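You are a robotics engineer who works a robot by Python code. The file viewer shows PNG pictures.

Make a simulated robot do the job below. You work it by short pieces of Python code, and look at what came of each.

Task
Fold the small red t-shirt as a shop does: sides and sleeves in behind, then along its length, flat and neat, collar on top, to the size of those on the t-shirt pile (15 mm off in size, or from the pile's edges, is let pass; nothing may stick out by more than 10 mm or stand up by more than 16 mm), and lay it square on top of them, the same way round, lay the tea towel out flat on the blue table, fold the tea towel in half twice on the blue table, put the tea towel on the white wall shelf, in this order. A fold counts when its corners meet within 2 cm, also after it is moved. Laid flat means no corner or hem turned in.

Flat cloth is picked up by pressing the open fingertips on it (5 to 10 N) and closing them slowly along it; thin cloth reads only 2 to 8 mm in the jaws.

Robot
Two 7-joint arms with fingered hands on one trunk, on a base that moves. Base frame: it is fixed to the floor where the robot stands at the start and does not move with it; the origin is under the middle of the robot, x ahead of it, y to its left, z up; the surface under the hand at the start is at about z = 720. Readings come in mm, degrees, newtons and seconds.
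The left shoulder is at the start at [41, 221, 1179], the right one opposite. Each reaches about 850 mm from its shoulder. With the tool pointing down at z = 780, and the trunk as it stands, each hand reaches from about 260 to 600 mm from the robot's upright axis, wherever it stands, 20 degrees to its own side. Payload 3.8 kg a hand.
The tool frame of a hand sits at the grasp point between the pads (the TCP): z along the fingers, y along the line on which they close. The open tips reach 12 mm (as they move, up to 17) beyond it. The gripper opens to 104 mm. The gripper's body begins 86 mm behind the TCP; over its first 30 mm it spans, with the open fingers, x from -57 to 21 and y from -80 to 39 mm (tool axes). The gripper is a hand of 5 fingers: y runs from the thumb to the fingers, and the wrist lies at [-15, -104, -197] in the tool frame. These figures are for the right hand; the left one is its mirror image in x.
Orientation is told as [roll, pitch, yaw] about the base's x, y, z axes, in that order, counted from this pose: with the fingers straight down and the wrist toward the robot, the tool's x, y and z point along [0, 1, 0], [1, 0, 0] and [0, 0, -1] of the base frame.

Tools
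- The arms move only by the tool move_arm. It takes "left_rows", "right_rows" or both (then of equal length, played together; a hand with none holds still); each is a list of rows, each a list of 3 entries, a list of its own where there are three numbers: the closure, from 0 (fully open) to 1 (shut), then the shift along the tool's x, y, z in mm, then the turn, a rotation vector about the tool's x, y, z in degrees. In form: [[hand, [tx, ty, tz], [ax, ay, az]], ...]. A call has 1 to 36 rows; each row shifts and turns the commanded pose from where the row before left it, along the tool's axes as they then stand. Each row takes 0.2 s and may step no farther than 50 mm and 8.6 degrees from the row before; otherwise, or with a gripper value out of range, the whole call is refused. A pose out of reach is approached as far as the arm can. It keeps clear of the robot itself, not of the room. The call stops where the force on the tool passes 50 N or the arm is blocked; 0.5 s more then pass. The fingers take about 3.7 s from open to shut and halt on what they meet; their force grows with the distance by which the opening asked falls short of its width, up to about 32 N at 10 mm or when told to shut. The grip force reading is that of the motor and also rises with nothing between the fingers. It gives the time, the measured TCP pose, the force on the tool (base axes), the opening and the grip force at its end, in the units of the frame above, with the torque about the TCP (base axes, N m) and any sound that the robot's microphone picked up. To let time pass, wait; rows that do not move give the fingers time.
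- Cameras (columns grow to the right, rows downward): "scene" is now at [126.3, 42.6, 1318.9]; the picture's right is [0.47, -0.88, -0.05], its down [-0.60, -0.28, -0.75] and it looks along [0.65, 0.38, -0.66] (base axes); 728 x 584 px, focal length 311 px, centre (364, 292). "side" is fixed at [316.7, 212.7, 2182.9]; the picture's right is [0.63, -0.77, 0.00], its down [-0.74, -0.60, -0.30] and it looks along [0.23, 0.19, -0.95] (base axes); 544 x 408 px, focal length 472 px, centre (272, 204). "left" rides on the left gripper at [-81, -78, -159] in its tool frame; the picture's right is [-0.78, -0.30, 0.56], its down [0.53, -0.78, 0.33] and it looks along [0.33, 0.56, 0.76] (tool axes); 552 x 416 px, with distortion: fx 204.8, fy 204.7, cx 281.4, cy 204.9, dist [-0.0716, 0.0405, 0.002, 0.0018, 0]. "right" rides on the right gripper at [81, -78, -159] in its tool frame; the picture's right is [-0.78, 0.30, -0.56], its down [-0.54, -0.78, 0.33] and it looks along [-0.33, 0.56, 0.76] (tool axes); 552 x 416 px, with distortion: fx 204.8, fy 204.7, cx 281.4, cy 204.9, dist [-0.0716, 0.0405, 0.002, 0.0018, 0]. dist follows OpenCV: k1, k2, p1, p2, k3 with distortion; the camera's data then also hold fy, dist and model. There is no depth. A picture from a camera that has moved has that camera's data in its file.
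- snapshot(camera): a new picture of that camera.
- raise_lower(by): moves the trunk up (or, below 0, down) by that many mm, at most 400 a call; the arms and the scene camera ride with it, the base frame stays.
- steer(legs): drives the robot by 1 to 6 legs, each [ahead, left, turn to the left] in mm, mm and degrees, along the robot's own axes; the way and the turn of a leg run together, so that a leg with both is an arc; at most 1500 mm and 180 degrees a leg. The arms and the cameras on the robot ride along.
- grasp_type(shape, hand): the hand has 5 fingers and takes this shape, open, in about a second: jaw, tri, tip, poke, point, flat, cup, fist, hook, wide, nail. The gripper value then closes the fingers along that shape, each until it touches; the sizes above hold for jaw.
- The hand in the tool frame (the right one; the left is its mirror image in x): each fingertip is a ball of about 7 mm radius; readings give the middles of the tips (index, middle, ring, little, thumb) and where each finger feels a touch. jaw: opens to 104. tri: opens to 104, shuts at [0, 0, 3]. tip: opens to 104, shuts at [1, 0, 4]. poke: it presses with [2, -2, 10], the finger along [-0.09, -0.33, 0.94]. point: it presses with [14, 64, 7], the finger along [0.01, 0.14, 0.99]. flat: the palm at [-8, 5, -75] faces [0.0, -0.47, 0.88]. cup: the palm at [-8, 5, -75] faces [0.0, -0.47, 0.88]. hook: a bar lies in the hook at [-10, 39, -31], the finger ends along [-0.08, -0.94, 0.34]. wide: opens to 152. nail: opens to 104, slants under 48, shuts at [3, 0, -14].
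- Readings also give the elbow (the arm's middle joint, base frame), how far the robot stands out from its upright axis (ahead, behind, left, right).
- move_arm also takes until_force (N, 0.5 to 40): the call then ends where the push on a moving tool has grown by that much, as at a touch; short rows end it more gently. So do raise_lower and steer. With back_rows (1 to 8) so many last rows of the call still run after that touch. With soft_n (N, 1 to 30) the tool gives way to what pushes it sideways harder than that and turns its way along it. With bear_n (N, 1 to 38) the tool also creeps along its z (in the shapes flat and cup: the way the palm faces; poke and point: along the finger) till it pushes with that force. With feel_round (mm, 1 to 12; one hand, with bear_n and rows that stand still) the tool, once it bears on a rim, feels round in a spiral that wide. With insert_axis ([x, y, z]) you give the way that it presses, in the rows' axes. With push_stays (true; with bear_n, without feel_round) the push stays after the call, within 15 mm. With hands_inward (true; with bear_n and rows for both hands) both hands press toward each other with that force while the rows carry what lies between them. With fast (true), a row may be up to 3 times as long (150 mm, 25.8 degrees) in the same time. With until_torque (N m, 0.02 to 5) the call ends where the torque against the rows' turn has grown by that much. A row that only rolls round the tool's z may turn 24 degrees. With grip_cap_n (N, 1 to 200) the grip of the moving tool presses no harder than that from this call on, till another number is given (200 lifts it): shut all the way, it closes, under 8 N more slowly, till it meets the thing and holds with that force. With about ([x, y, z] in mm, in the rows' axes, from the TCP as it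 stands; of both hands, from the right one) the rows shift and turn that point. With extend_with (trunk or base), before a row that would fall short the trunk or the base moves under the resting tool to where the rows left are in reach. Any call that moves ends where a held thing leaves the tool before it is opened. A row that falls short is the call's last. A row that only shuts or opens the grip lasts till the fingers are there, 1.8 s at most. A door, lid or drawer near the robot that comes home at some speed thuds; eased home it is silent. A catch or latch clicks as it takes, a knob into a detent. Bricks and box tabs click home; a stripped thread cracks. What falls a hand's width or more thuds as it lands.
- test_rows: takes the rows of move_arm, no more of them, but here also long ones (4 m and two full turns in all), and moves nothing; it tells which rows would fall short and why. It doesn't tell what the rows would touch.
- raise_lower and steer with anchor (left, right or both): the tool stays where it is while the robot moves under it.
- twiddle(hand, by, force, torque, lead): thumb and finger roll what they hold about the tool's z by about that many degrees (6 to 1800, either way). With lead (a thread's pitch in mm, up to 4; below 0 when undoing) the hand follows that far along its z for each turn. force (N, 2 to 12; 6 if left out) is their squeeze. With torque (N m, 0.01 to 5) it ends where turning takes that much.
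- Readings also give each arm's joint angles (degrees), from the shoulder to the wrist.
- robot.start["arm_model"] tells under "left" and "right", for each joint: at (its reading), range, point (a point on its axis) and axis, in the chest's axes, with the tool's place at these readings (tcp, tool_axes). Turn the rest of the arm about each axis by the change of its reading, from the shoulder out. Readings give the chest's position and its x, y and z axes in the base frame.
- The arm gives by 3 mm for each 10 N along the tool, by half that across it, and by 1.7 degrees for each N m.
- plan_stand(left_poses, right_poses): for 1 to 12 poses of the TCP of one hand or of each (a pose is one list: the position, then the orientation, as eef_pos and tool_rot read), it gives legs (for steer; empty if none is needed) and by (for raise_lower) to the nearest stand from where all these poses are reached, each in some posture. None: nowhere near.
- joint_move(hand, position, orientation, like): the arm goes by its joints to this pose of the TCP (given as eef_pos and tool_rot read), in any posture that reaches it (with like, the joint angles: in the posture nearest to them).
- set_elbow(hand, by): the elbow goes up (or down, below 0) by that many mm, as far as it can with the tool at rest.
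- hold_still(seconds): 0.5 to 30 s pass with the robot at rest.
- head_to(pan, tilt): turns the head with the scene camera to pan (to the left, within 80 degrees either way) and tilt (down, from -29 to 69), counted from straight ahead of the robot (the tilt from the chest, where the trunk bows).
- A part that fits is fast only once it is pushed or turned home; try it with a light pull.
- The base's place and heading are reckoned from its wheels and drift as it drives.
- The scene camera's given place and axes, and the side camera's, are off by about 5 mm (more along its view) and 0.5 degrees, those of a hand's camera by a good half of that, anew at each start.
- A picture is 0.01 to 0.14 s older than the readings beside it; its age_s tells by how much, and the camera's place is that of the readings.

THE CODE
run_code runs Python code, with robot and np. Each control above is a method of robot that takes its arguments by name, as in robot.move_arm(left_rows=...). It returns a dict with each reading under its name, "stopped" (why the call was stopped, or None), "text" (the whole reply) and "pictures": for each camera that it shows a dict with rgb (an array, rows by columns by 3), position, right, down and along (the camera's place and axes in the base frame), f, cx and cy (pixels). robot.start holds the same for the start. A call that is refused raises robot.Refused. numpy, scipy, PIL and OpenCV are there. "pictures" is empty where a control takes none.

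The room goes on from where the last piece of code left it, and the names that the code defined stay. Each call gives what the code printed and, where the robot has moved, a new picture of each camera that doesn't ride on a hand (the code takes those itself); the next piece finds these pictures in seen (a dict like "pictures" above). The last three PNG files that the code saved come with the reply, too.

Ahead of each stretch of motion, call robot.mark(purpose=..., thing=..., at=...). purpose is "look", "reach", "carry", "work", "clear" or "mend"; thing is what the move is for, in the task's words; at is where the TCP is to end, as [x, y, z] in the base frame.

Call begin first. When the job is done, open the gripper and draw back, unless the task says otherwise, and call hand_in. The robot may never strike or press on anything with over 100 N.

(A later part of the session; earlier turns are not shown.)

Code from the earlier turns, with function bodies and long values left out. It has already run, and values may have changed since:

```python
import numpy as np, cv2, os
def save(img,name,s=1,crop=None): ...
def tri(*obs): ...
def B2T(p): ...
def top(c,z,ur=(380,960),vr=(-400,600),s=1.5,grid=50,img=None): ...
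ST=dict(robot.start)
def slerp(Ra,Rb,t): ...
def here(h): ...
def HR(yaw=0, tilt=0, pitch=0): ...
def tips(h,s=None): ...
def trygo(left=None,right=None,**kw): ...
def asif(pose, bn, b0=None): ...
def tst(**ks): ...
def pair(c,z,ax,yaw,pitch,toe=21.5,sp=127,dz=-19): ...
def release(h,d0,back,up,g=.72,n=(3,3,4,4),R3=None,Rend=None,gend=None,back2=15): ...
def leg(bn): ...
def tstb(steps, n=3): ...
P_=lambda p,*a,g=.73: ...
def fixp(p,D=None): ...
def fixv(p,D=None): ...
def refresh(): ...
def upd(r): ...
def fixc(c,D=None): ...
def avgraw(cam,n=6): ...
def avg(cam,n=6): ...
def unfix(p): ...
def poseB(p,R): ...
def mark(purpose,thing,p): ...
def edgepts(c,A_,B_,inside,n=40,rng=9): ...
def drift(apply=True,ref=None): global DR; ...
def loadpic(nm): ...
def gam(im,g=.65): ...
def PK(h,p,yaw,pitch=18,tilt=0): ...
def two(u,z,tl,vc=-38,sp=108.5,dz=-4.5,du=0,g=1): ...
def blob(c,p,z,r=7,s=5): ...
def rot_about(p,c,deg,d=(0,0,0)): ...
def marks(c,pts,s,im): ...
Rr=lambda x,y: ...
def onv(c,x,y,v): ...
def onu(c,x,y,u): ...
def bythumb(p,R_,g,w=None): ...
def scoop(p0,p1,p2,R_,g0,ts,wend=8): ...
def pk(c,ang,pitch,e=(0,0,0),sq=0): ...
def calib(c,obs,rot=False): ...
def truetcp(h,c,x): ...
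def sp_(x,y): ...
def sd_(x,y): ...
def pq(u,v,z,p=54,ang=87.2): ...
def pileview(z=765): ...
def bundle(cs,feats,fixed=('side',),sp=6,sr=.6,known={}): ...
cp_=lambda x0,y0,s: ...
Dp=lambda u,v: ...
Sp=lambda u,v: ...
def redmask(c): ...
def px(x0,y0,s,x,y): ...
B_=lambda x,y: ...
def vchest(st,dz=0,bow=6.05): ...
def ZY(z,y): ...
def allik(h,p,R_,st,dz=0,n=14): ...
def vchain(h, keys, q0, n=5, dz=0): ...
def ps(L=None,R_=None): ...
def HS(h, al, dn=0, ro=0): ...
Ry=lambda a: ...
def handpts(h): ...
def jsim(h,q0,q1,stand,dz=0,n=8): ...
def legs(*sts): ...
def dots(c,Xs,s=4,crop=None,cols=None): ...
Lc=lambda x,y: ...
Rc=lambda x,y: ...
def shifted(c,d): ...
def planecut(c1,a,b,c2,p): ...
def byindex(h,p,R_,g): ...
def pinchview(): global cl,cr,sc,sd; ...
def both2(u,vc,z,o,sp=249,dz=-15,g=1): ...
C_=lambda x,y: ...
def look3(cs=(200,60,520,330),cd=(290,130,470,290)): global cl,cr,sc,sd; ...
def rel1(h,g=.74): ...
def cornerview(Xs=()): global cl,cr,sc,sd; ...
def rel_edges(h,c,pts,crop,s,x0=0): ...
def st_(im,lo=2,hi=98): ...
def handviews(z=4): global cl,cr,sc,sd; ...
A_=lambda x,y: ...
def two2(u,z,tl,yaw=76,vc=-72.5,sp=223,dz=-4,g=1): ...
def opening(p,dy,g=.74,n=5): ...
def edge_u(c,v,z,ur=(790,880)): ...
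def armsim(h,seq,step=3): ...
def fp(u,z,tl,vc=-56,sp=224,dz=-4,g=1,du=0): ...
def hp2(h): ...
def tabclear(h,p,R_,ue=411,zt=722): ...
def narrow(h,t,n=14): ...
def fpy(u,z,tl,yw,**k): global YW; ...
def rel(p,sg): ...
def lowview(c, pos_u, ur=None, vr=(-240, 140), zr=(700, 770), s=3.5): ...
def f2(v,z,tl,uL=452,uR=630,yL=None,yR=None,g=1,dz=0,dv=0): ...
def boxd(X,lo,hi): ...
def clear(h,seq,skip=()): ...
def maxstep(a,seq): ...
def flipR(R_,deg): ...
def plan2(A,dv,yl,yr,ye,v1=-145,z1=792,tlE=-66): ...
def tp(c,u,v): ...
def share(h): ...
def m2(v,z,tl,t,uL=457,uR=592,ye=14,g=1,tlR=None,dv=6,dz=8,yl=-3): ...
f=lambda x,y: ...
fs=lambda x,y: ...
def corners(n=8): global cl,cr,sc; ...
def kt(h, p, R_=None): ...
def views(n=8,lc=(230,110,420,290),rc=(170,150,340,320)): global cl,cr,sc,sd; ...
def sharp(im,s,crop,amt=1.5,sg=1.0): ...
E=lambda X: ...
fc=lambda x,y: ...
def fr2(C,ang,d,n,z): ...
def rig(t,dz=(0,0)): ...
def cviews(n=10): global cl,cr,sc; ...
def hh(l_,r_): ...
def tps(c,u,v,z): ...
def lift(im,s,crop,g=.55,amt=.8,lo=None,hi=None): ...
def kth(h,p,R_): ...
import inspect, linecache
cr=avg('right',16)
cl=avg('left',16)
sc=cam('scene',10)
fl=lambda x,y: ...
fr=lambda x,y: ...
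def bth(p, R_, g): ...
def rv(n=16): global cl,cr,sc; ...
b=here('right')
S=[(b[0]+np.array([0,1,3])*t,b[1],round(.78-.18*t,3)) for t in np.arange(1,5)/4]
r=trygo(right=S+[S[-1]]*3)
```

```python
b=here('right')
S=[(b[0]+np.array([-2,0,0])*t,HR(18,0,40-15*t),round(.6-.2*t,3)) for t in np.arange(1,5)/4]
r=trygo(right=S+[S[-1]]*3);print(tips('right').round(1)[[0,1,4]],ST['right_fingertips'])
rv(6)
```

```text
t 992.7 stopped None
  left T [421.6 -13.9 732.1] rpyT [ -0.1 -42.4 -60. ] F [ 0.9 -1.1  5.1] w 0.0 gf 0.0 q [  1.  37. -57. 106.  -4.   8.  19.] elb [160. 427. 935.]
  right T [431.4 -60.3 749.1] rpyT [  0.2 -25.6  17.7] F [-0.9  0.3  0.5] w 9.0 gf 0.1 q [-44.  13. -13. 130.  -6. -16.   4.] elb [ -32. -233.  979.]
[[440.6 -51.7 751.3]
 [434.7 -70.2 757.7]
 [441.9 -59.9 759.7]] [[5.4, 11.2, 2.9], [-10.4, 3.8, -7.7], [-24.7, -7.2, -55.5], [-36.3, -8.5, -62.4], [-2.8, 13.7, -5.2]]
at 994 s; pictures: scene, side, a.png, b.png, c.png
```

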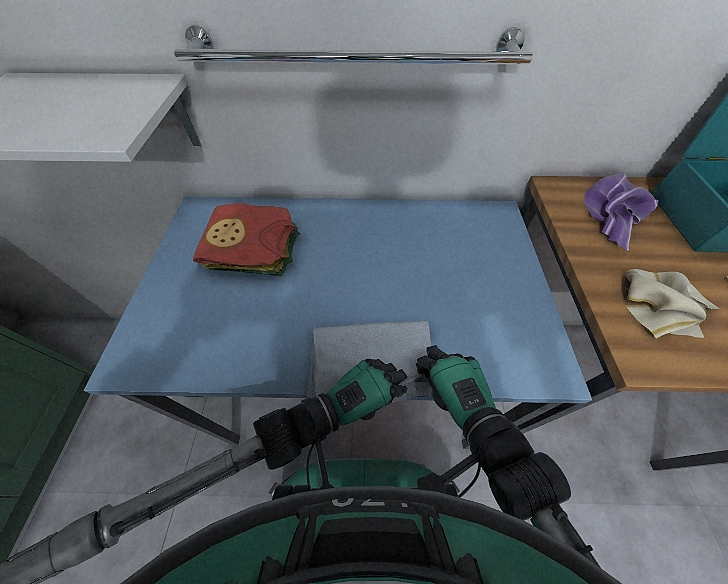

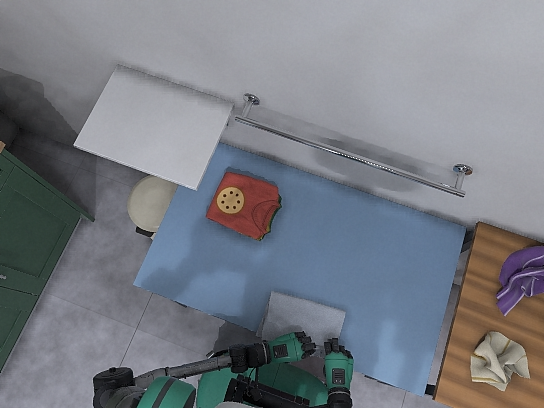

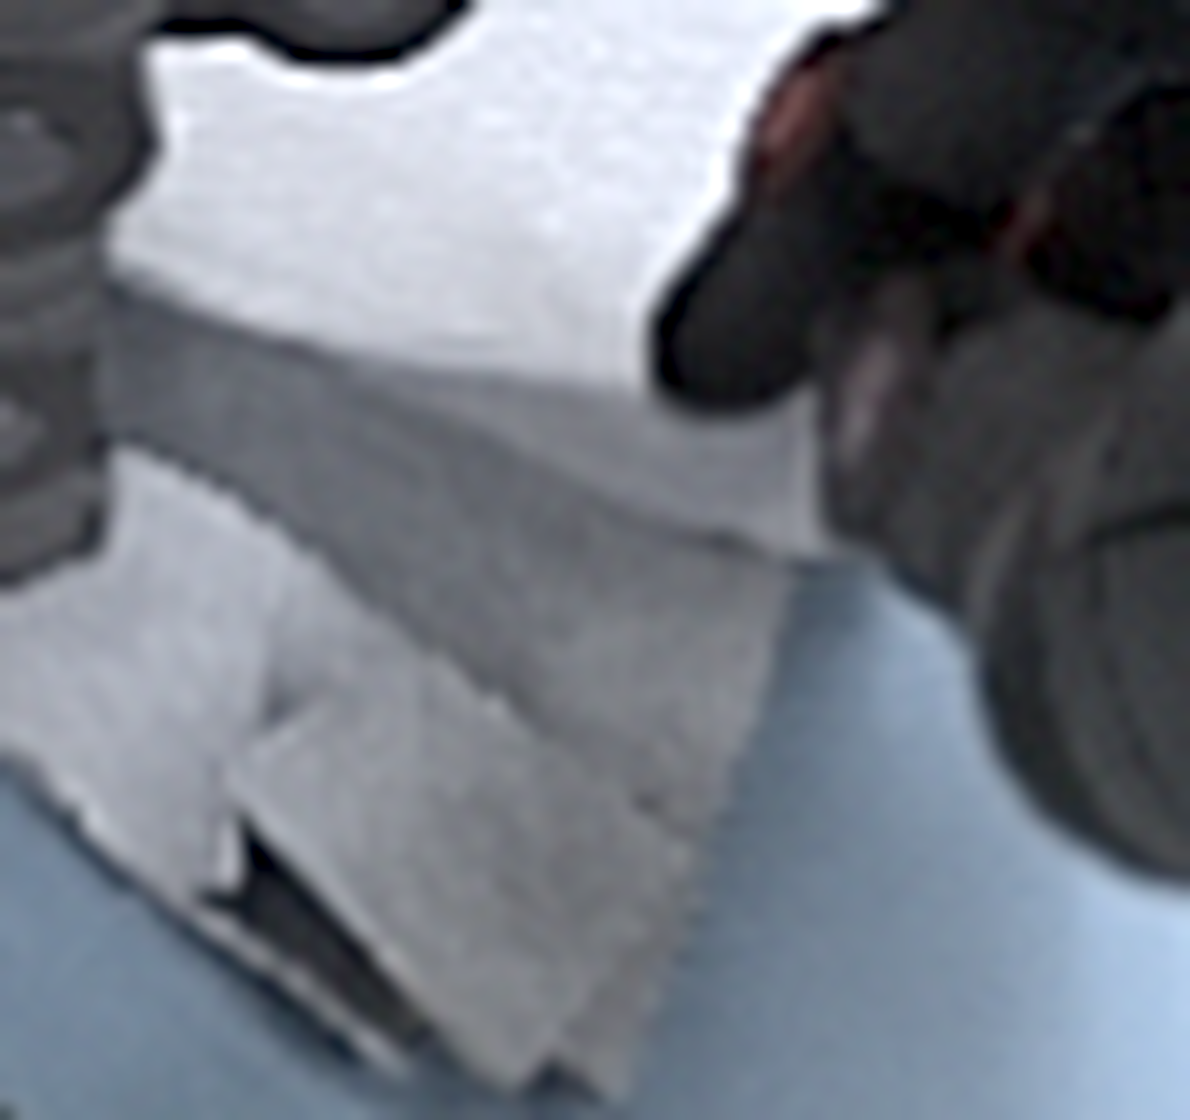

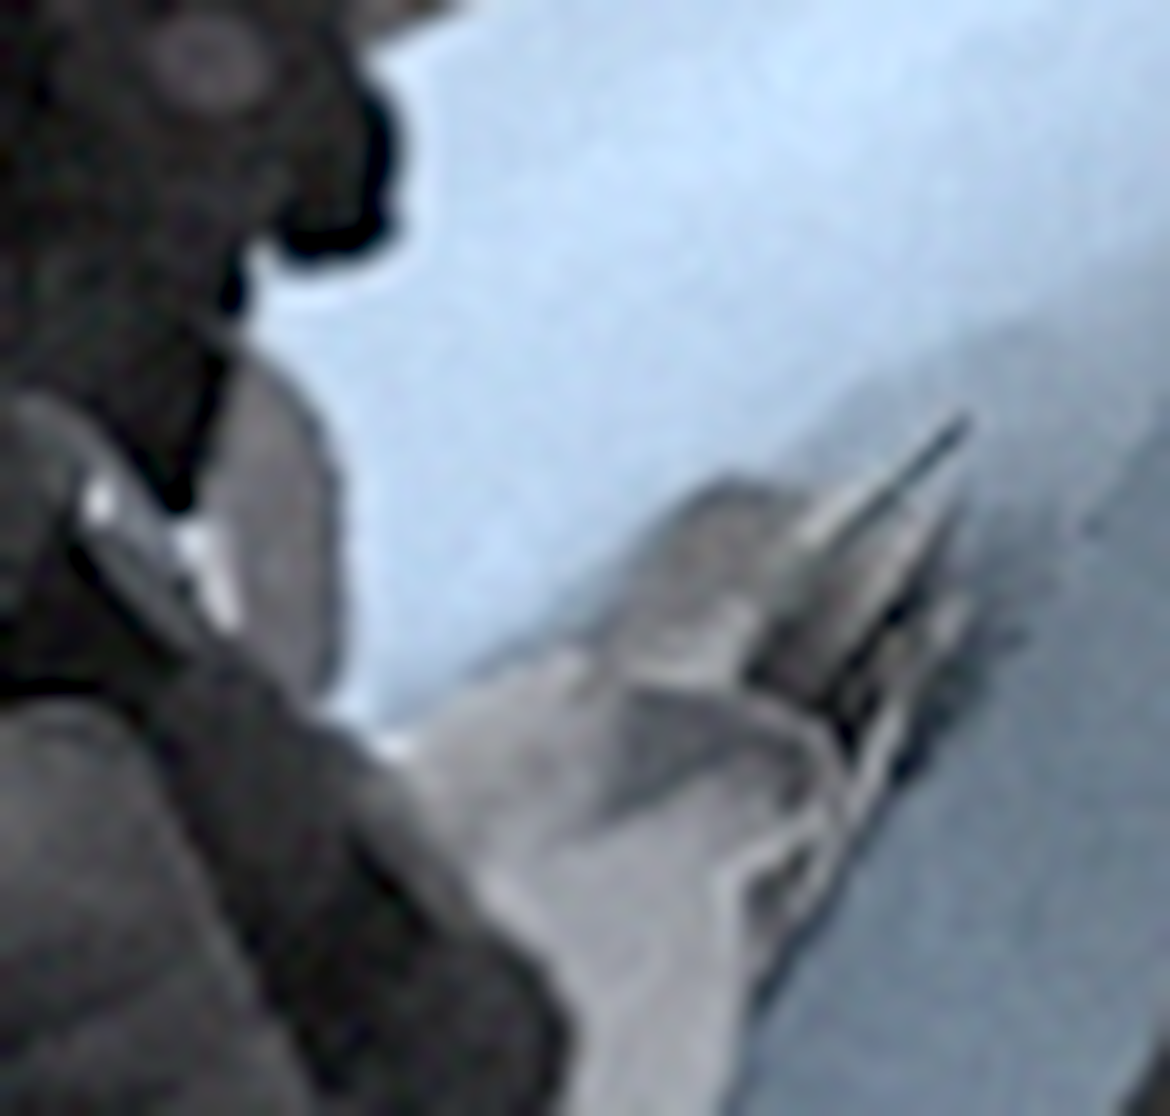

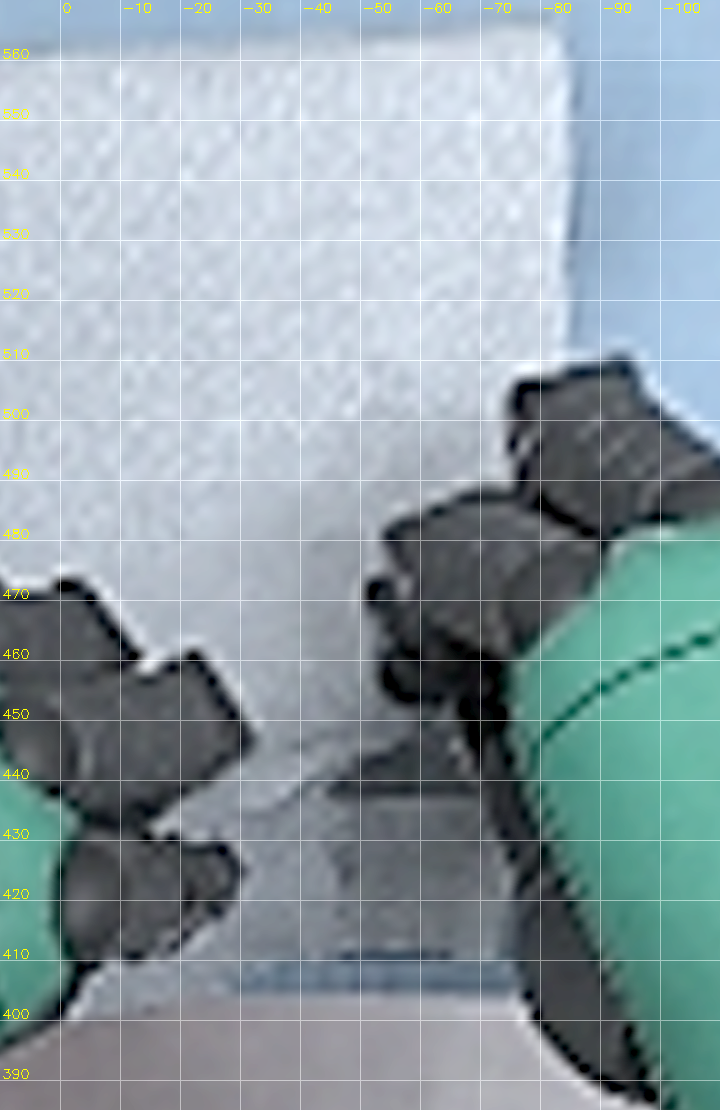

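```python
b=here('right')
S=[(b[0]+np.array([-3,0,0])*t,HR(18,0,25-4*t),round(.4-.25*t,3)) for t in np.arange(1,5)/4]
r=trygo(right=S+[S[-1]]*4);print(tips('right').round(1)[[0,1,4]],ST['right_fingertips'])
rv(6)
```

```text
t 997.5 stopped None
  left T [421.6 -13.9 732.1] rpyT [ -0.1 -42.4 -60. ] F [ 0.6 -1.4  5.1] w 0.0 gf 0.0 q [  1.  37. -57. 106.  -4.   8.  19.] elb [160. 427. 935.]
  right T [428.3 -60.4 749.3] rpyT [ -0.3 -20.8  18.3] F [-0.2  0.4  0.3] w 90.1 gf 0.1 q [-43.  14. -14. 132.  -5. -24.   4.] elb [ -28. -236.  975.]
[[472.2 -36.7 764.4]
 [477.7 -53.5 763.5]
 [382.8 -75.1 728. ]] [[8.7, 51.2, 3.3], [-8.9, 50.9, 4.2], [-24.7, -7.2, -55.5], [-36.3, -8.5, -62.4], [0.3, -52.3, 2.9]]
at 998 s; pictures: scene, side, a.png, b.png, c.png
```

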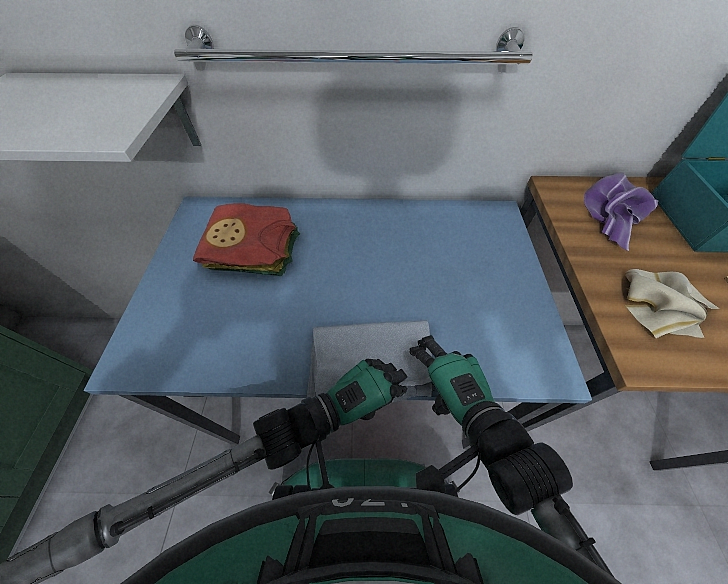

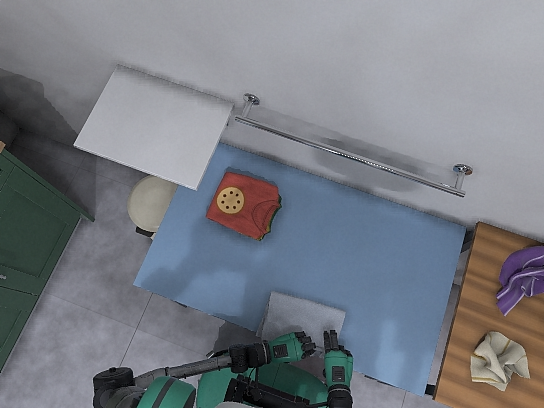

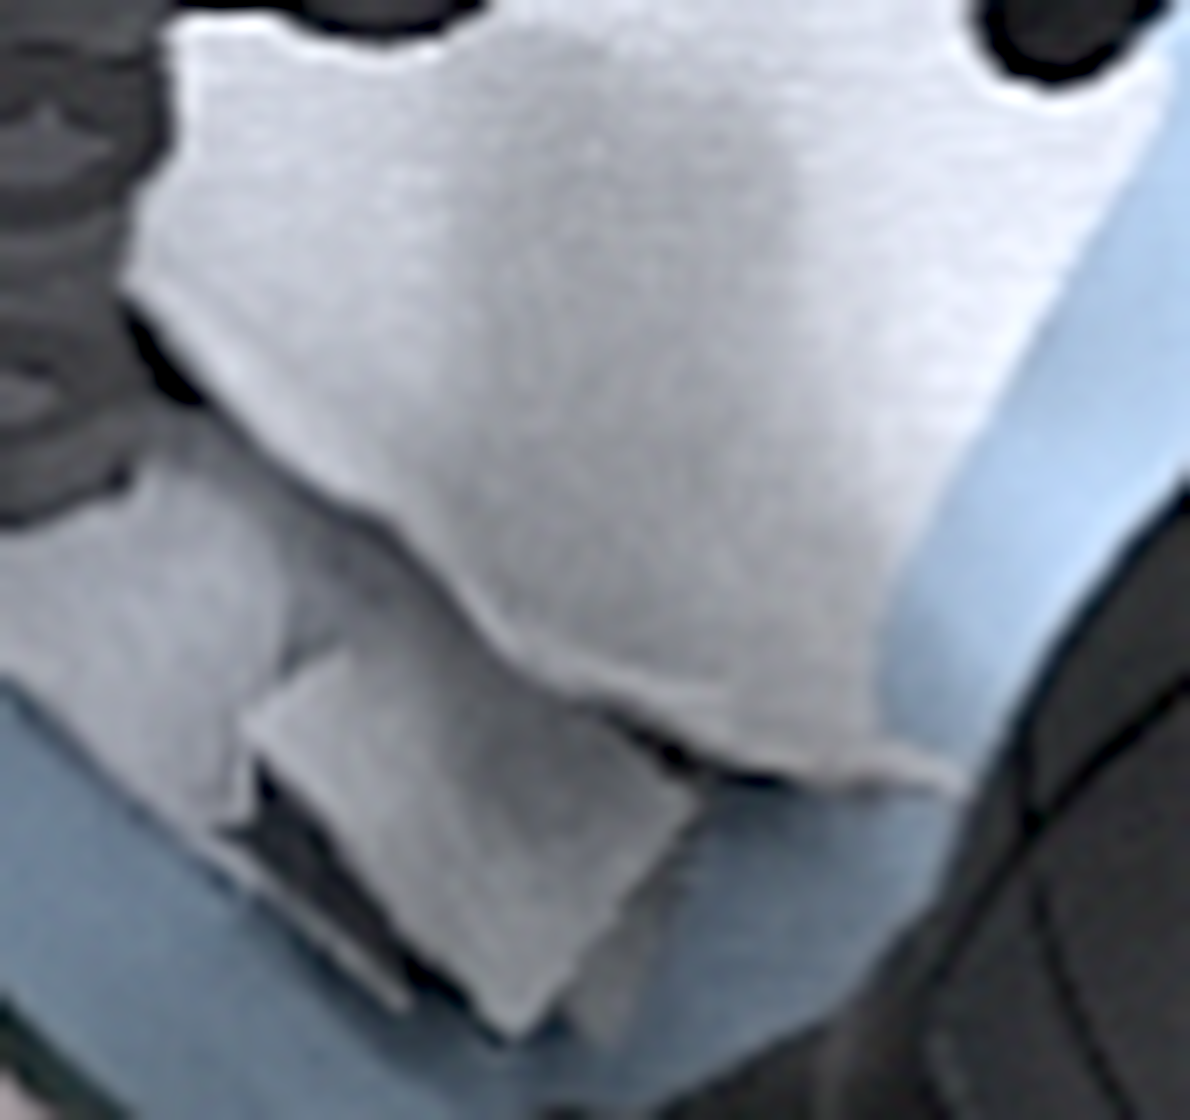

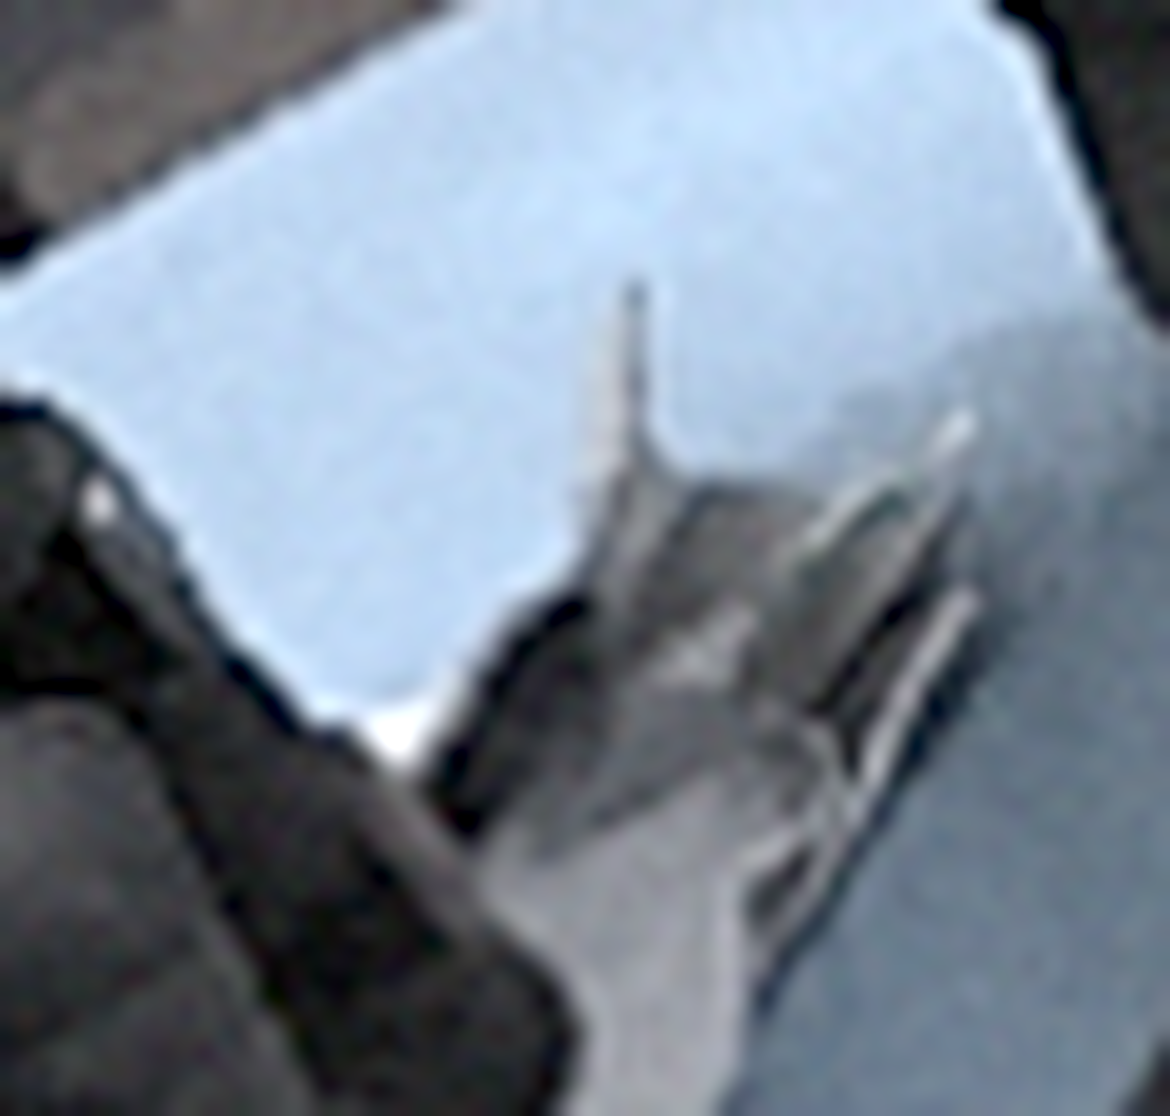

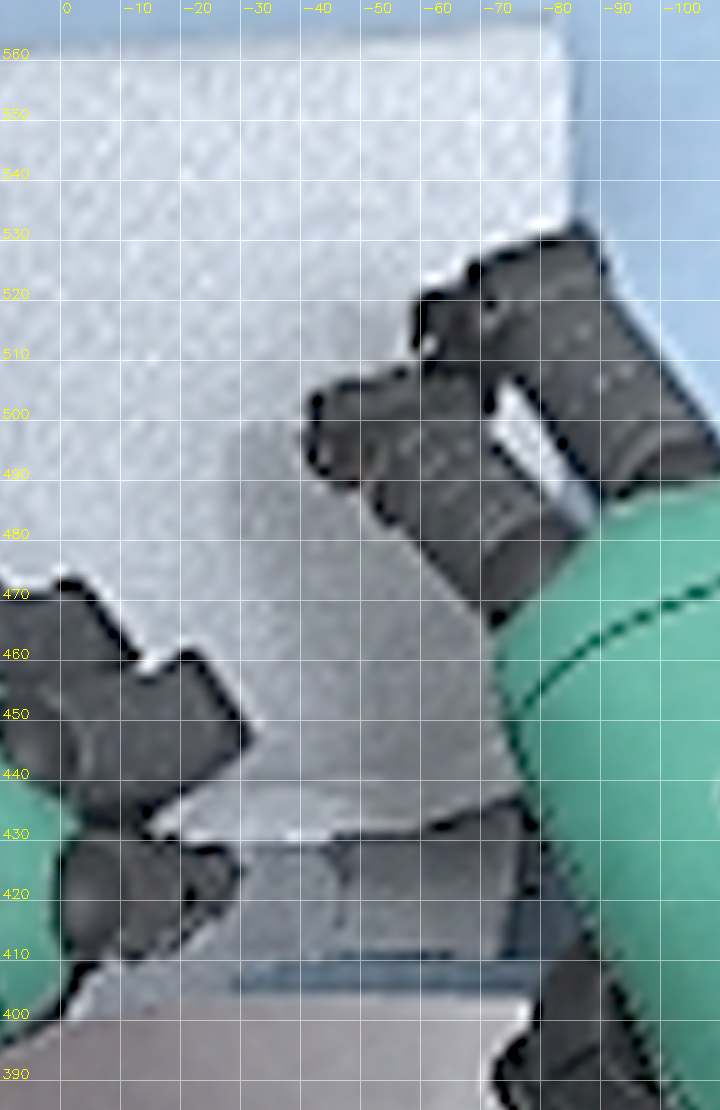

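```python
import re
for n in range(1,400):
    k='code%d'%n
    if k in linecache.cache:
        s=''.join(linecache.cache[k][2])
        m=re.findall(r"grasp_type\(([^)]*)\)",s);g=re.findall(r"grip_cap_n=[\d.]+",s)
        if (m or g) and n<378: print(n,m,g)
cr=avg('right',24);cl=avg('left',24)
fl=lambda x,y:(cl,*px(260,180,18,x,y));fr=lambda x,y:(cr,*px(220,205,14,x,y))
for n,l_,r_ in [('L4c',(635,280),(965,790)),('L3c',(968,412),(512,1040)),('L3top',(705,490),(703,800)),('L1',(972,595),(405,1010)),('L2',(950,500),(615,1045))]:
    X,e=tri(fl(*l_),fr(*r_));print(n,B2T(X).round(1),e)
save(lift(cr['rgb'],9,(200,160,330,300),.7,.7),'a.png')
```

```text
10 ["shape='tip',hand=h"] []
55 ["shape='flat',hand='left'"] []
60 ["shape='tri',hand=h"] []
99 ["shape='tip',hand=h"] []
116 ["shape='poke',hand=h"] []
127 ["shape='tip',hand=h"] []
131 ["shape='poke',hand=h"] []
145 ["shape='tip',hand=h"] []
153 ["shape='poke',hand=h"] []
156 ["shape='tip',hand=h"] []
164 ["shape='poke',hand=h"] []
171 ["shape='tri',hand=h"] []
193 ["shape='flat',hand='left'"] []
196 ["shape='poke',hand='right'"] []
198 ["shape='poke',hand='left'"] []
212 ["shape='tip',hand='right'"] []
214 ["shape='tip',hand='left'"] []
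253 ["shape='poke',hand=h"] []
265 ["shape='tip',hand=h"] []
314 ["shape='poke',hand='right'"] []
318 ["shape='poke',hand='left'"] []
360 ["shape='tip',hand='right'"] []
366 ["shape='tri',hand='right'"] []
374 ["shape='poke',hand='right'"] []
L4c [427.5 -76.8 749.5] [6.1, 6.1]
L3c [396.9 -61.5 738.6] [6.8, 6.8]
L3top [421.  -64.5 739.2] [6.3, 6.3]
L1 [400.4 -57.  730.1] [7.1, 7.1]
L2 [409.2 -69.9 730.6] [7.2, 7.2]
at 998 s; pictures: a.png
```

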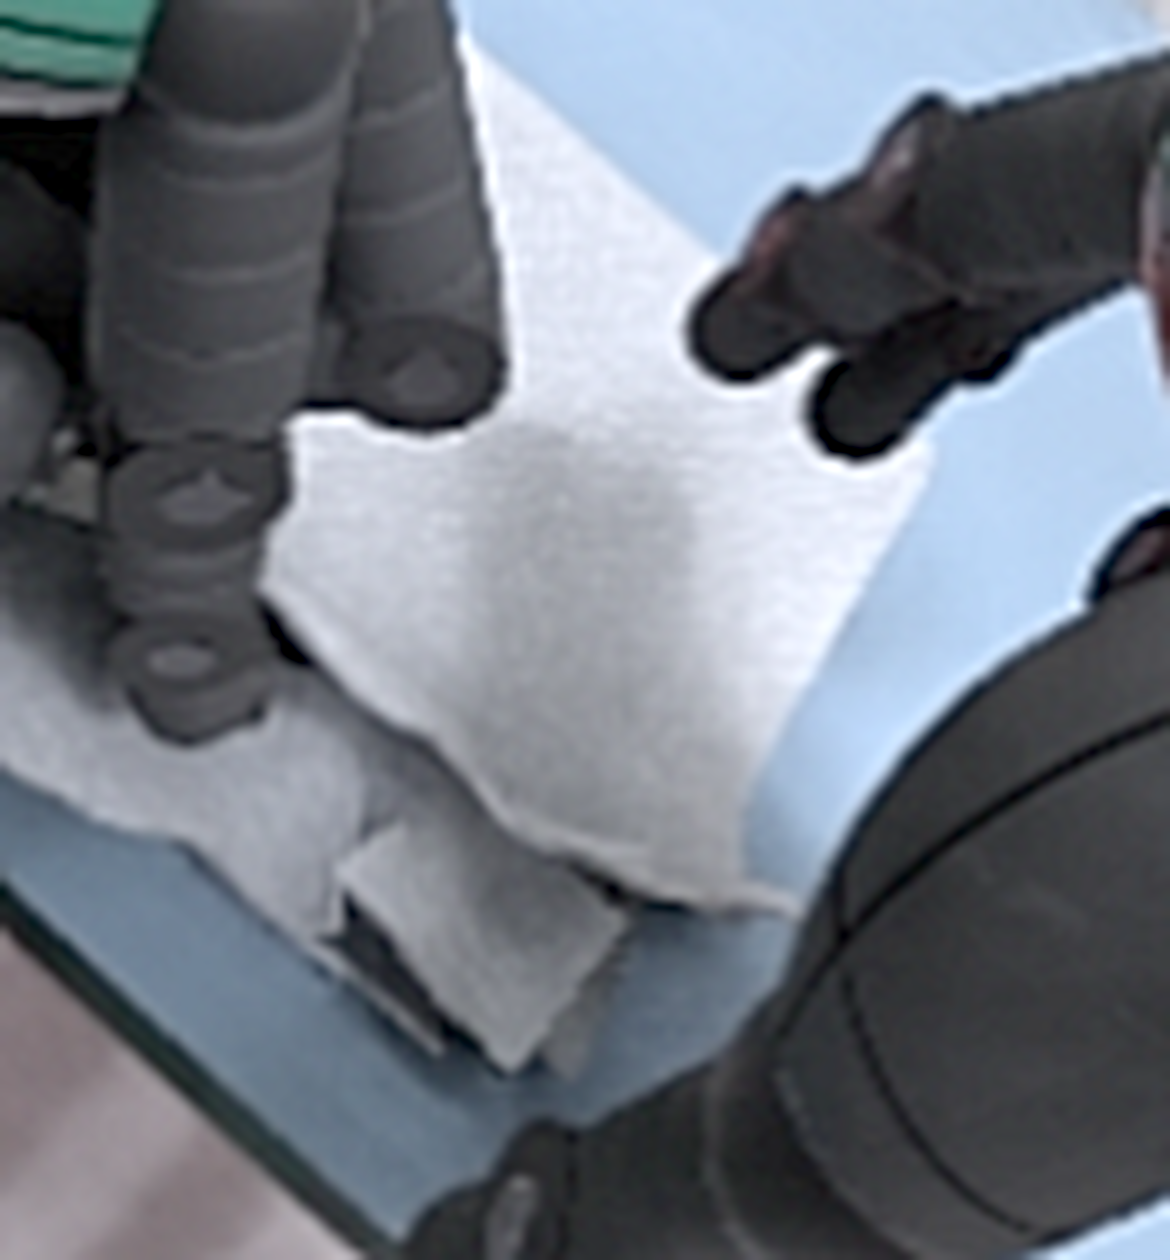

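```python
b=here('right');RR_=HR(20,0,24)
def bt(p,R_,g):
    w=np.interp(g,[.15,.72,.78,1],[90,29,23,0]);return (np.array(p,float)-R_@np.array([0,-(7+w/2),2.8]),R_,g)
ts=np.arange(1,15)/14
P=[[np.interp(t,[0,.3,.55,.7,1],q) for q in ([383,398,409,414,426],[-75,-73,-71,-70,-70],[728,738,734,729,728])]for t in ts]
S=[bt(p,slerp(b[1],RR_,t),round(.15+.6*min(1,t/.9),3)) for p,t in zip(P,ts)]
print(maxstep(b,S))
mark('reach','tea towel: top corner that lies short',S[-1][0])
r=trygo(right=S+[S[-1]]*2);print(tips('right').round(1)[[0,1,4]],ST['right_fingertips'])
rv(12)
```

```text
(np.float64(3.3), np.float64(0.3))
t 1000.8 stopped None
  left T [421.4 -13.8 732.1] rpyT [ -0.1 -42.3 -60. ] F [ 0.9 -0.8  4.8] w 0.0 gf 0.0 q [  1.  37. -57. 106.  -4.   8.  19.] elb [160. 427. 935.]
  right T [442.3 -63.8 738.7] rpyT [  0.3 -23.8  19.5] F [-0.6  0.6  0.3] w 24.2 gf 0.1 q [-40.  17. -13. 128.  -2. -18.   5.] elb [ -13. -251.  968.]
[[458.1 -50.4 743.4]
 [464.  -65.7 743.1]
 [425.  -70.3 727.1]] [[7.3, 19.6, 3.5], [-9.1, 19.9, 3.9], [-24.7, -7.2, -55.5], [-36.3, -8.5, -62.4], [-0.4, -21.6, 3.2]]
at 1001 s; pictures: scene, side, a.png, b.png, c.png
```

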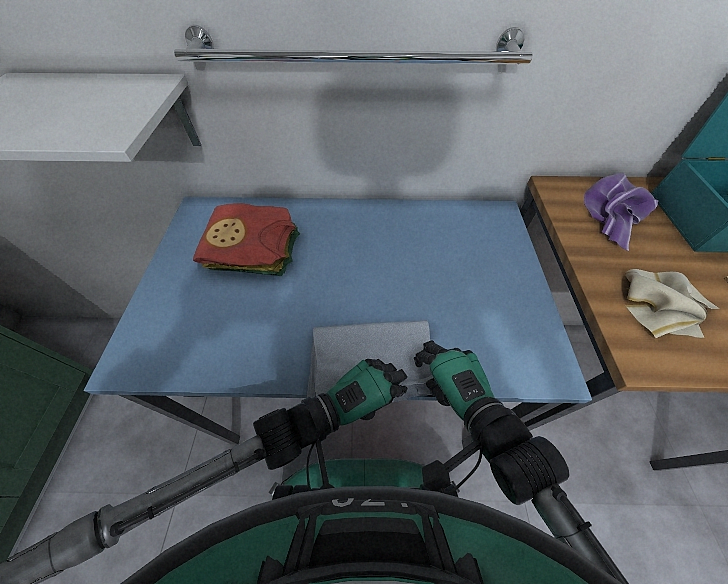

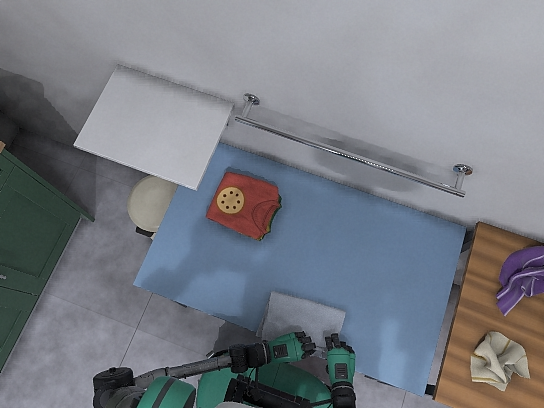

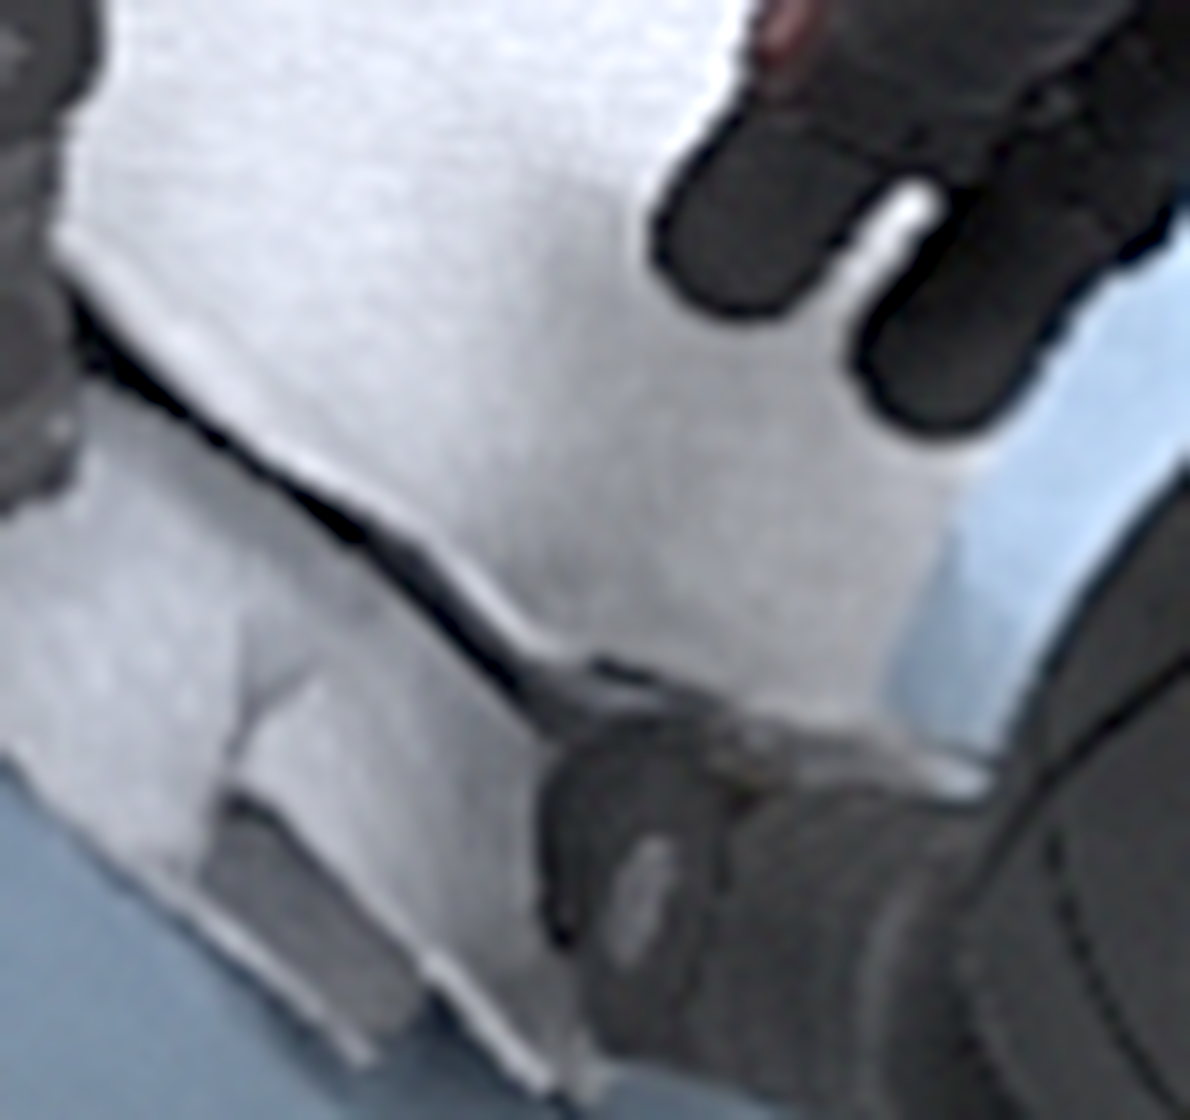

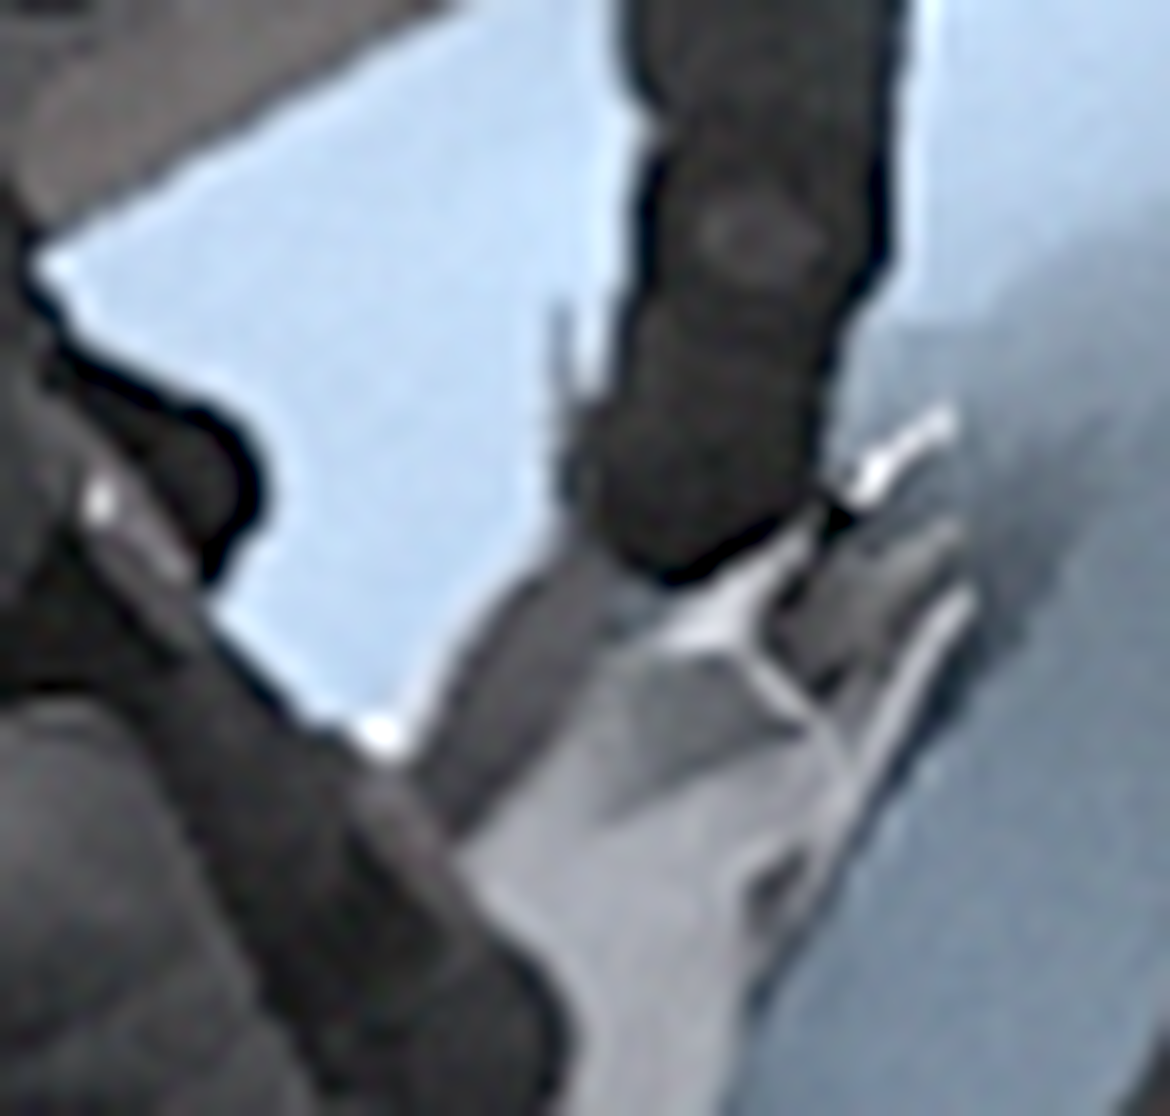

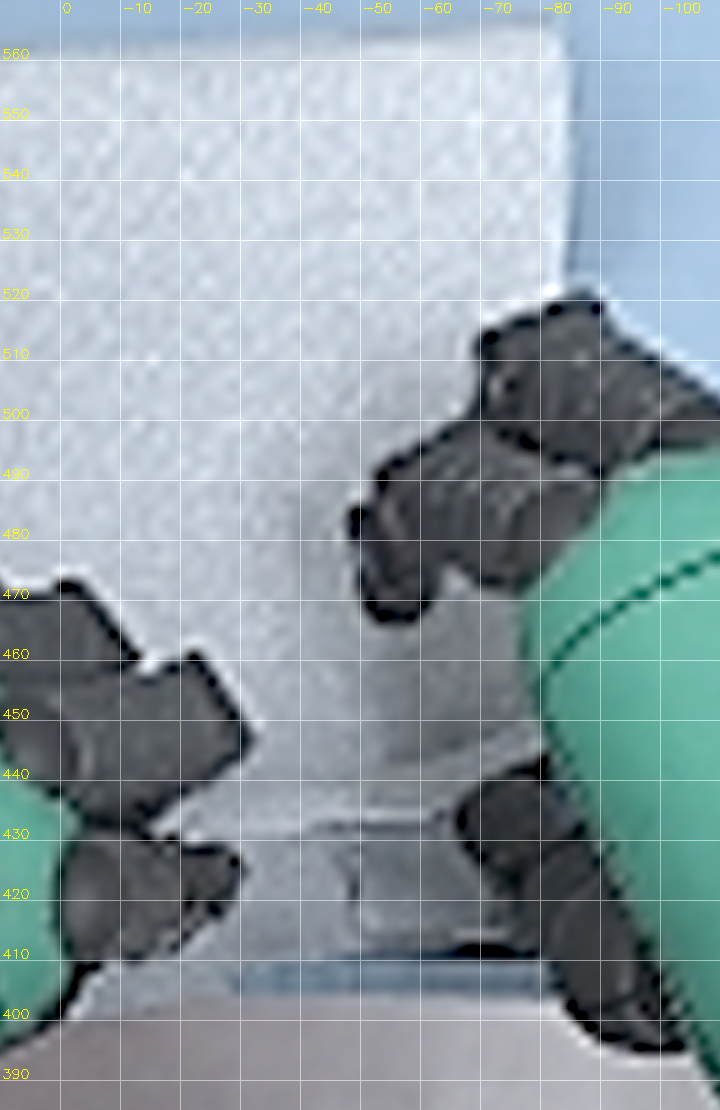

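```python
ts=np.arange(1,9)/8
S=[bt([426+5*min(1,2*t),-70+1*t,728+.5*t],HR(20,0,24-3*t),round(.75+.25*t,3)) for t in ts]
r=trygo(right=S+[S[-1]]*4,grip_cap_n=4);print(tips('right').round(1)[[0,1,4]],ST['right_fingertips'])
rv(8)
```

```text
t 1003.7 stopped None
  left T [421.6 -13.9 732.1] rpyT [ -0.1 -42.4 -60. ] F [ 0.7 -1.   4.8] w 0.0 gf 0.1 q [  1.  37. -57. 106.  -4.   8.  19.] elb [160. 427. 935.]
  right T [436.2 -67.5 733.7] rpyT [  0.  -21.3  20.2] F [-0.5  0.9  1. ] w 0.0 gf 3.8 q [-40.  18. -13. 128.  -2. -21.   5.] elb [ -12. -257.  969.]
[[437.  -57.7 731.6]
 [443.9 -74.2 730.2]
 [431.1 -69.4 727.4]] [[8.9, 3.1, 3.5], [-9.0, 3.3, 5.0], [-25.4, -6.4, -58.2], [-36.1, -7.9, -64.2], [-0.1, -7.3, 3.9]]
at 1004 s; pictures: scene, side, a.png, b.png, c.png
```

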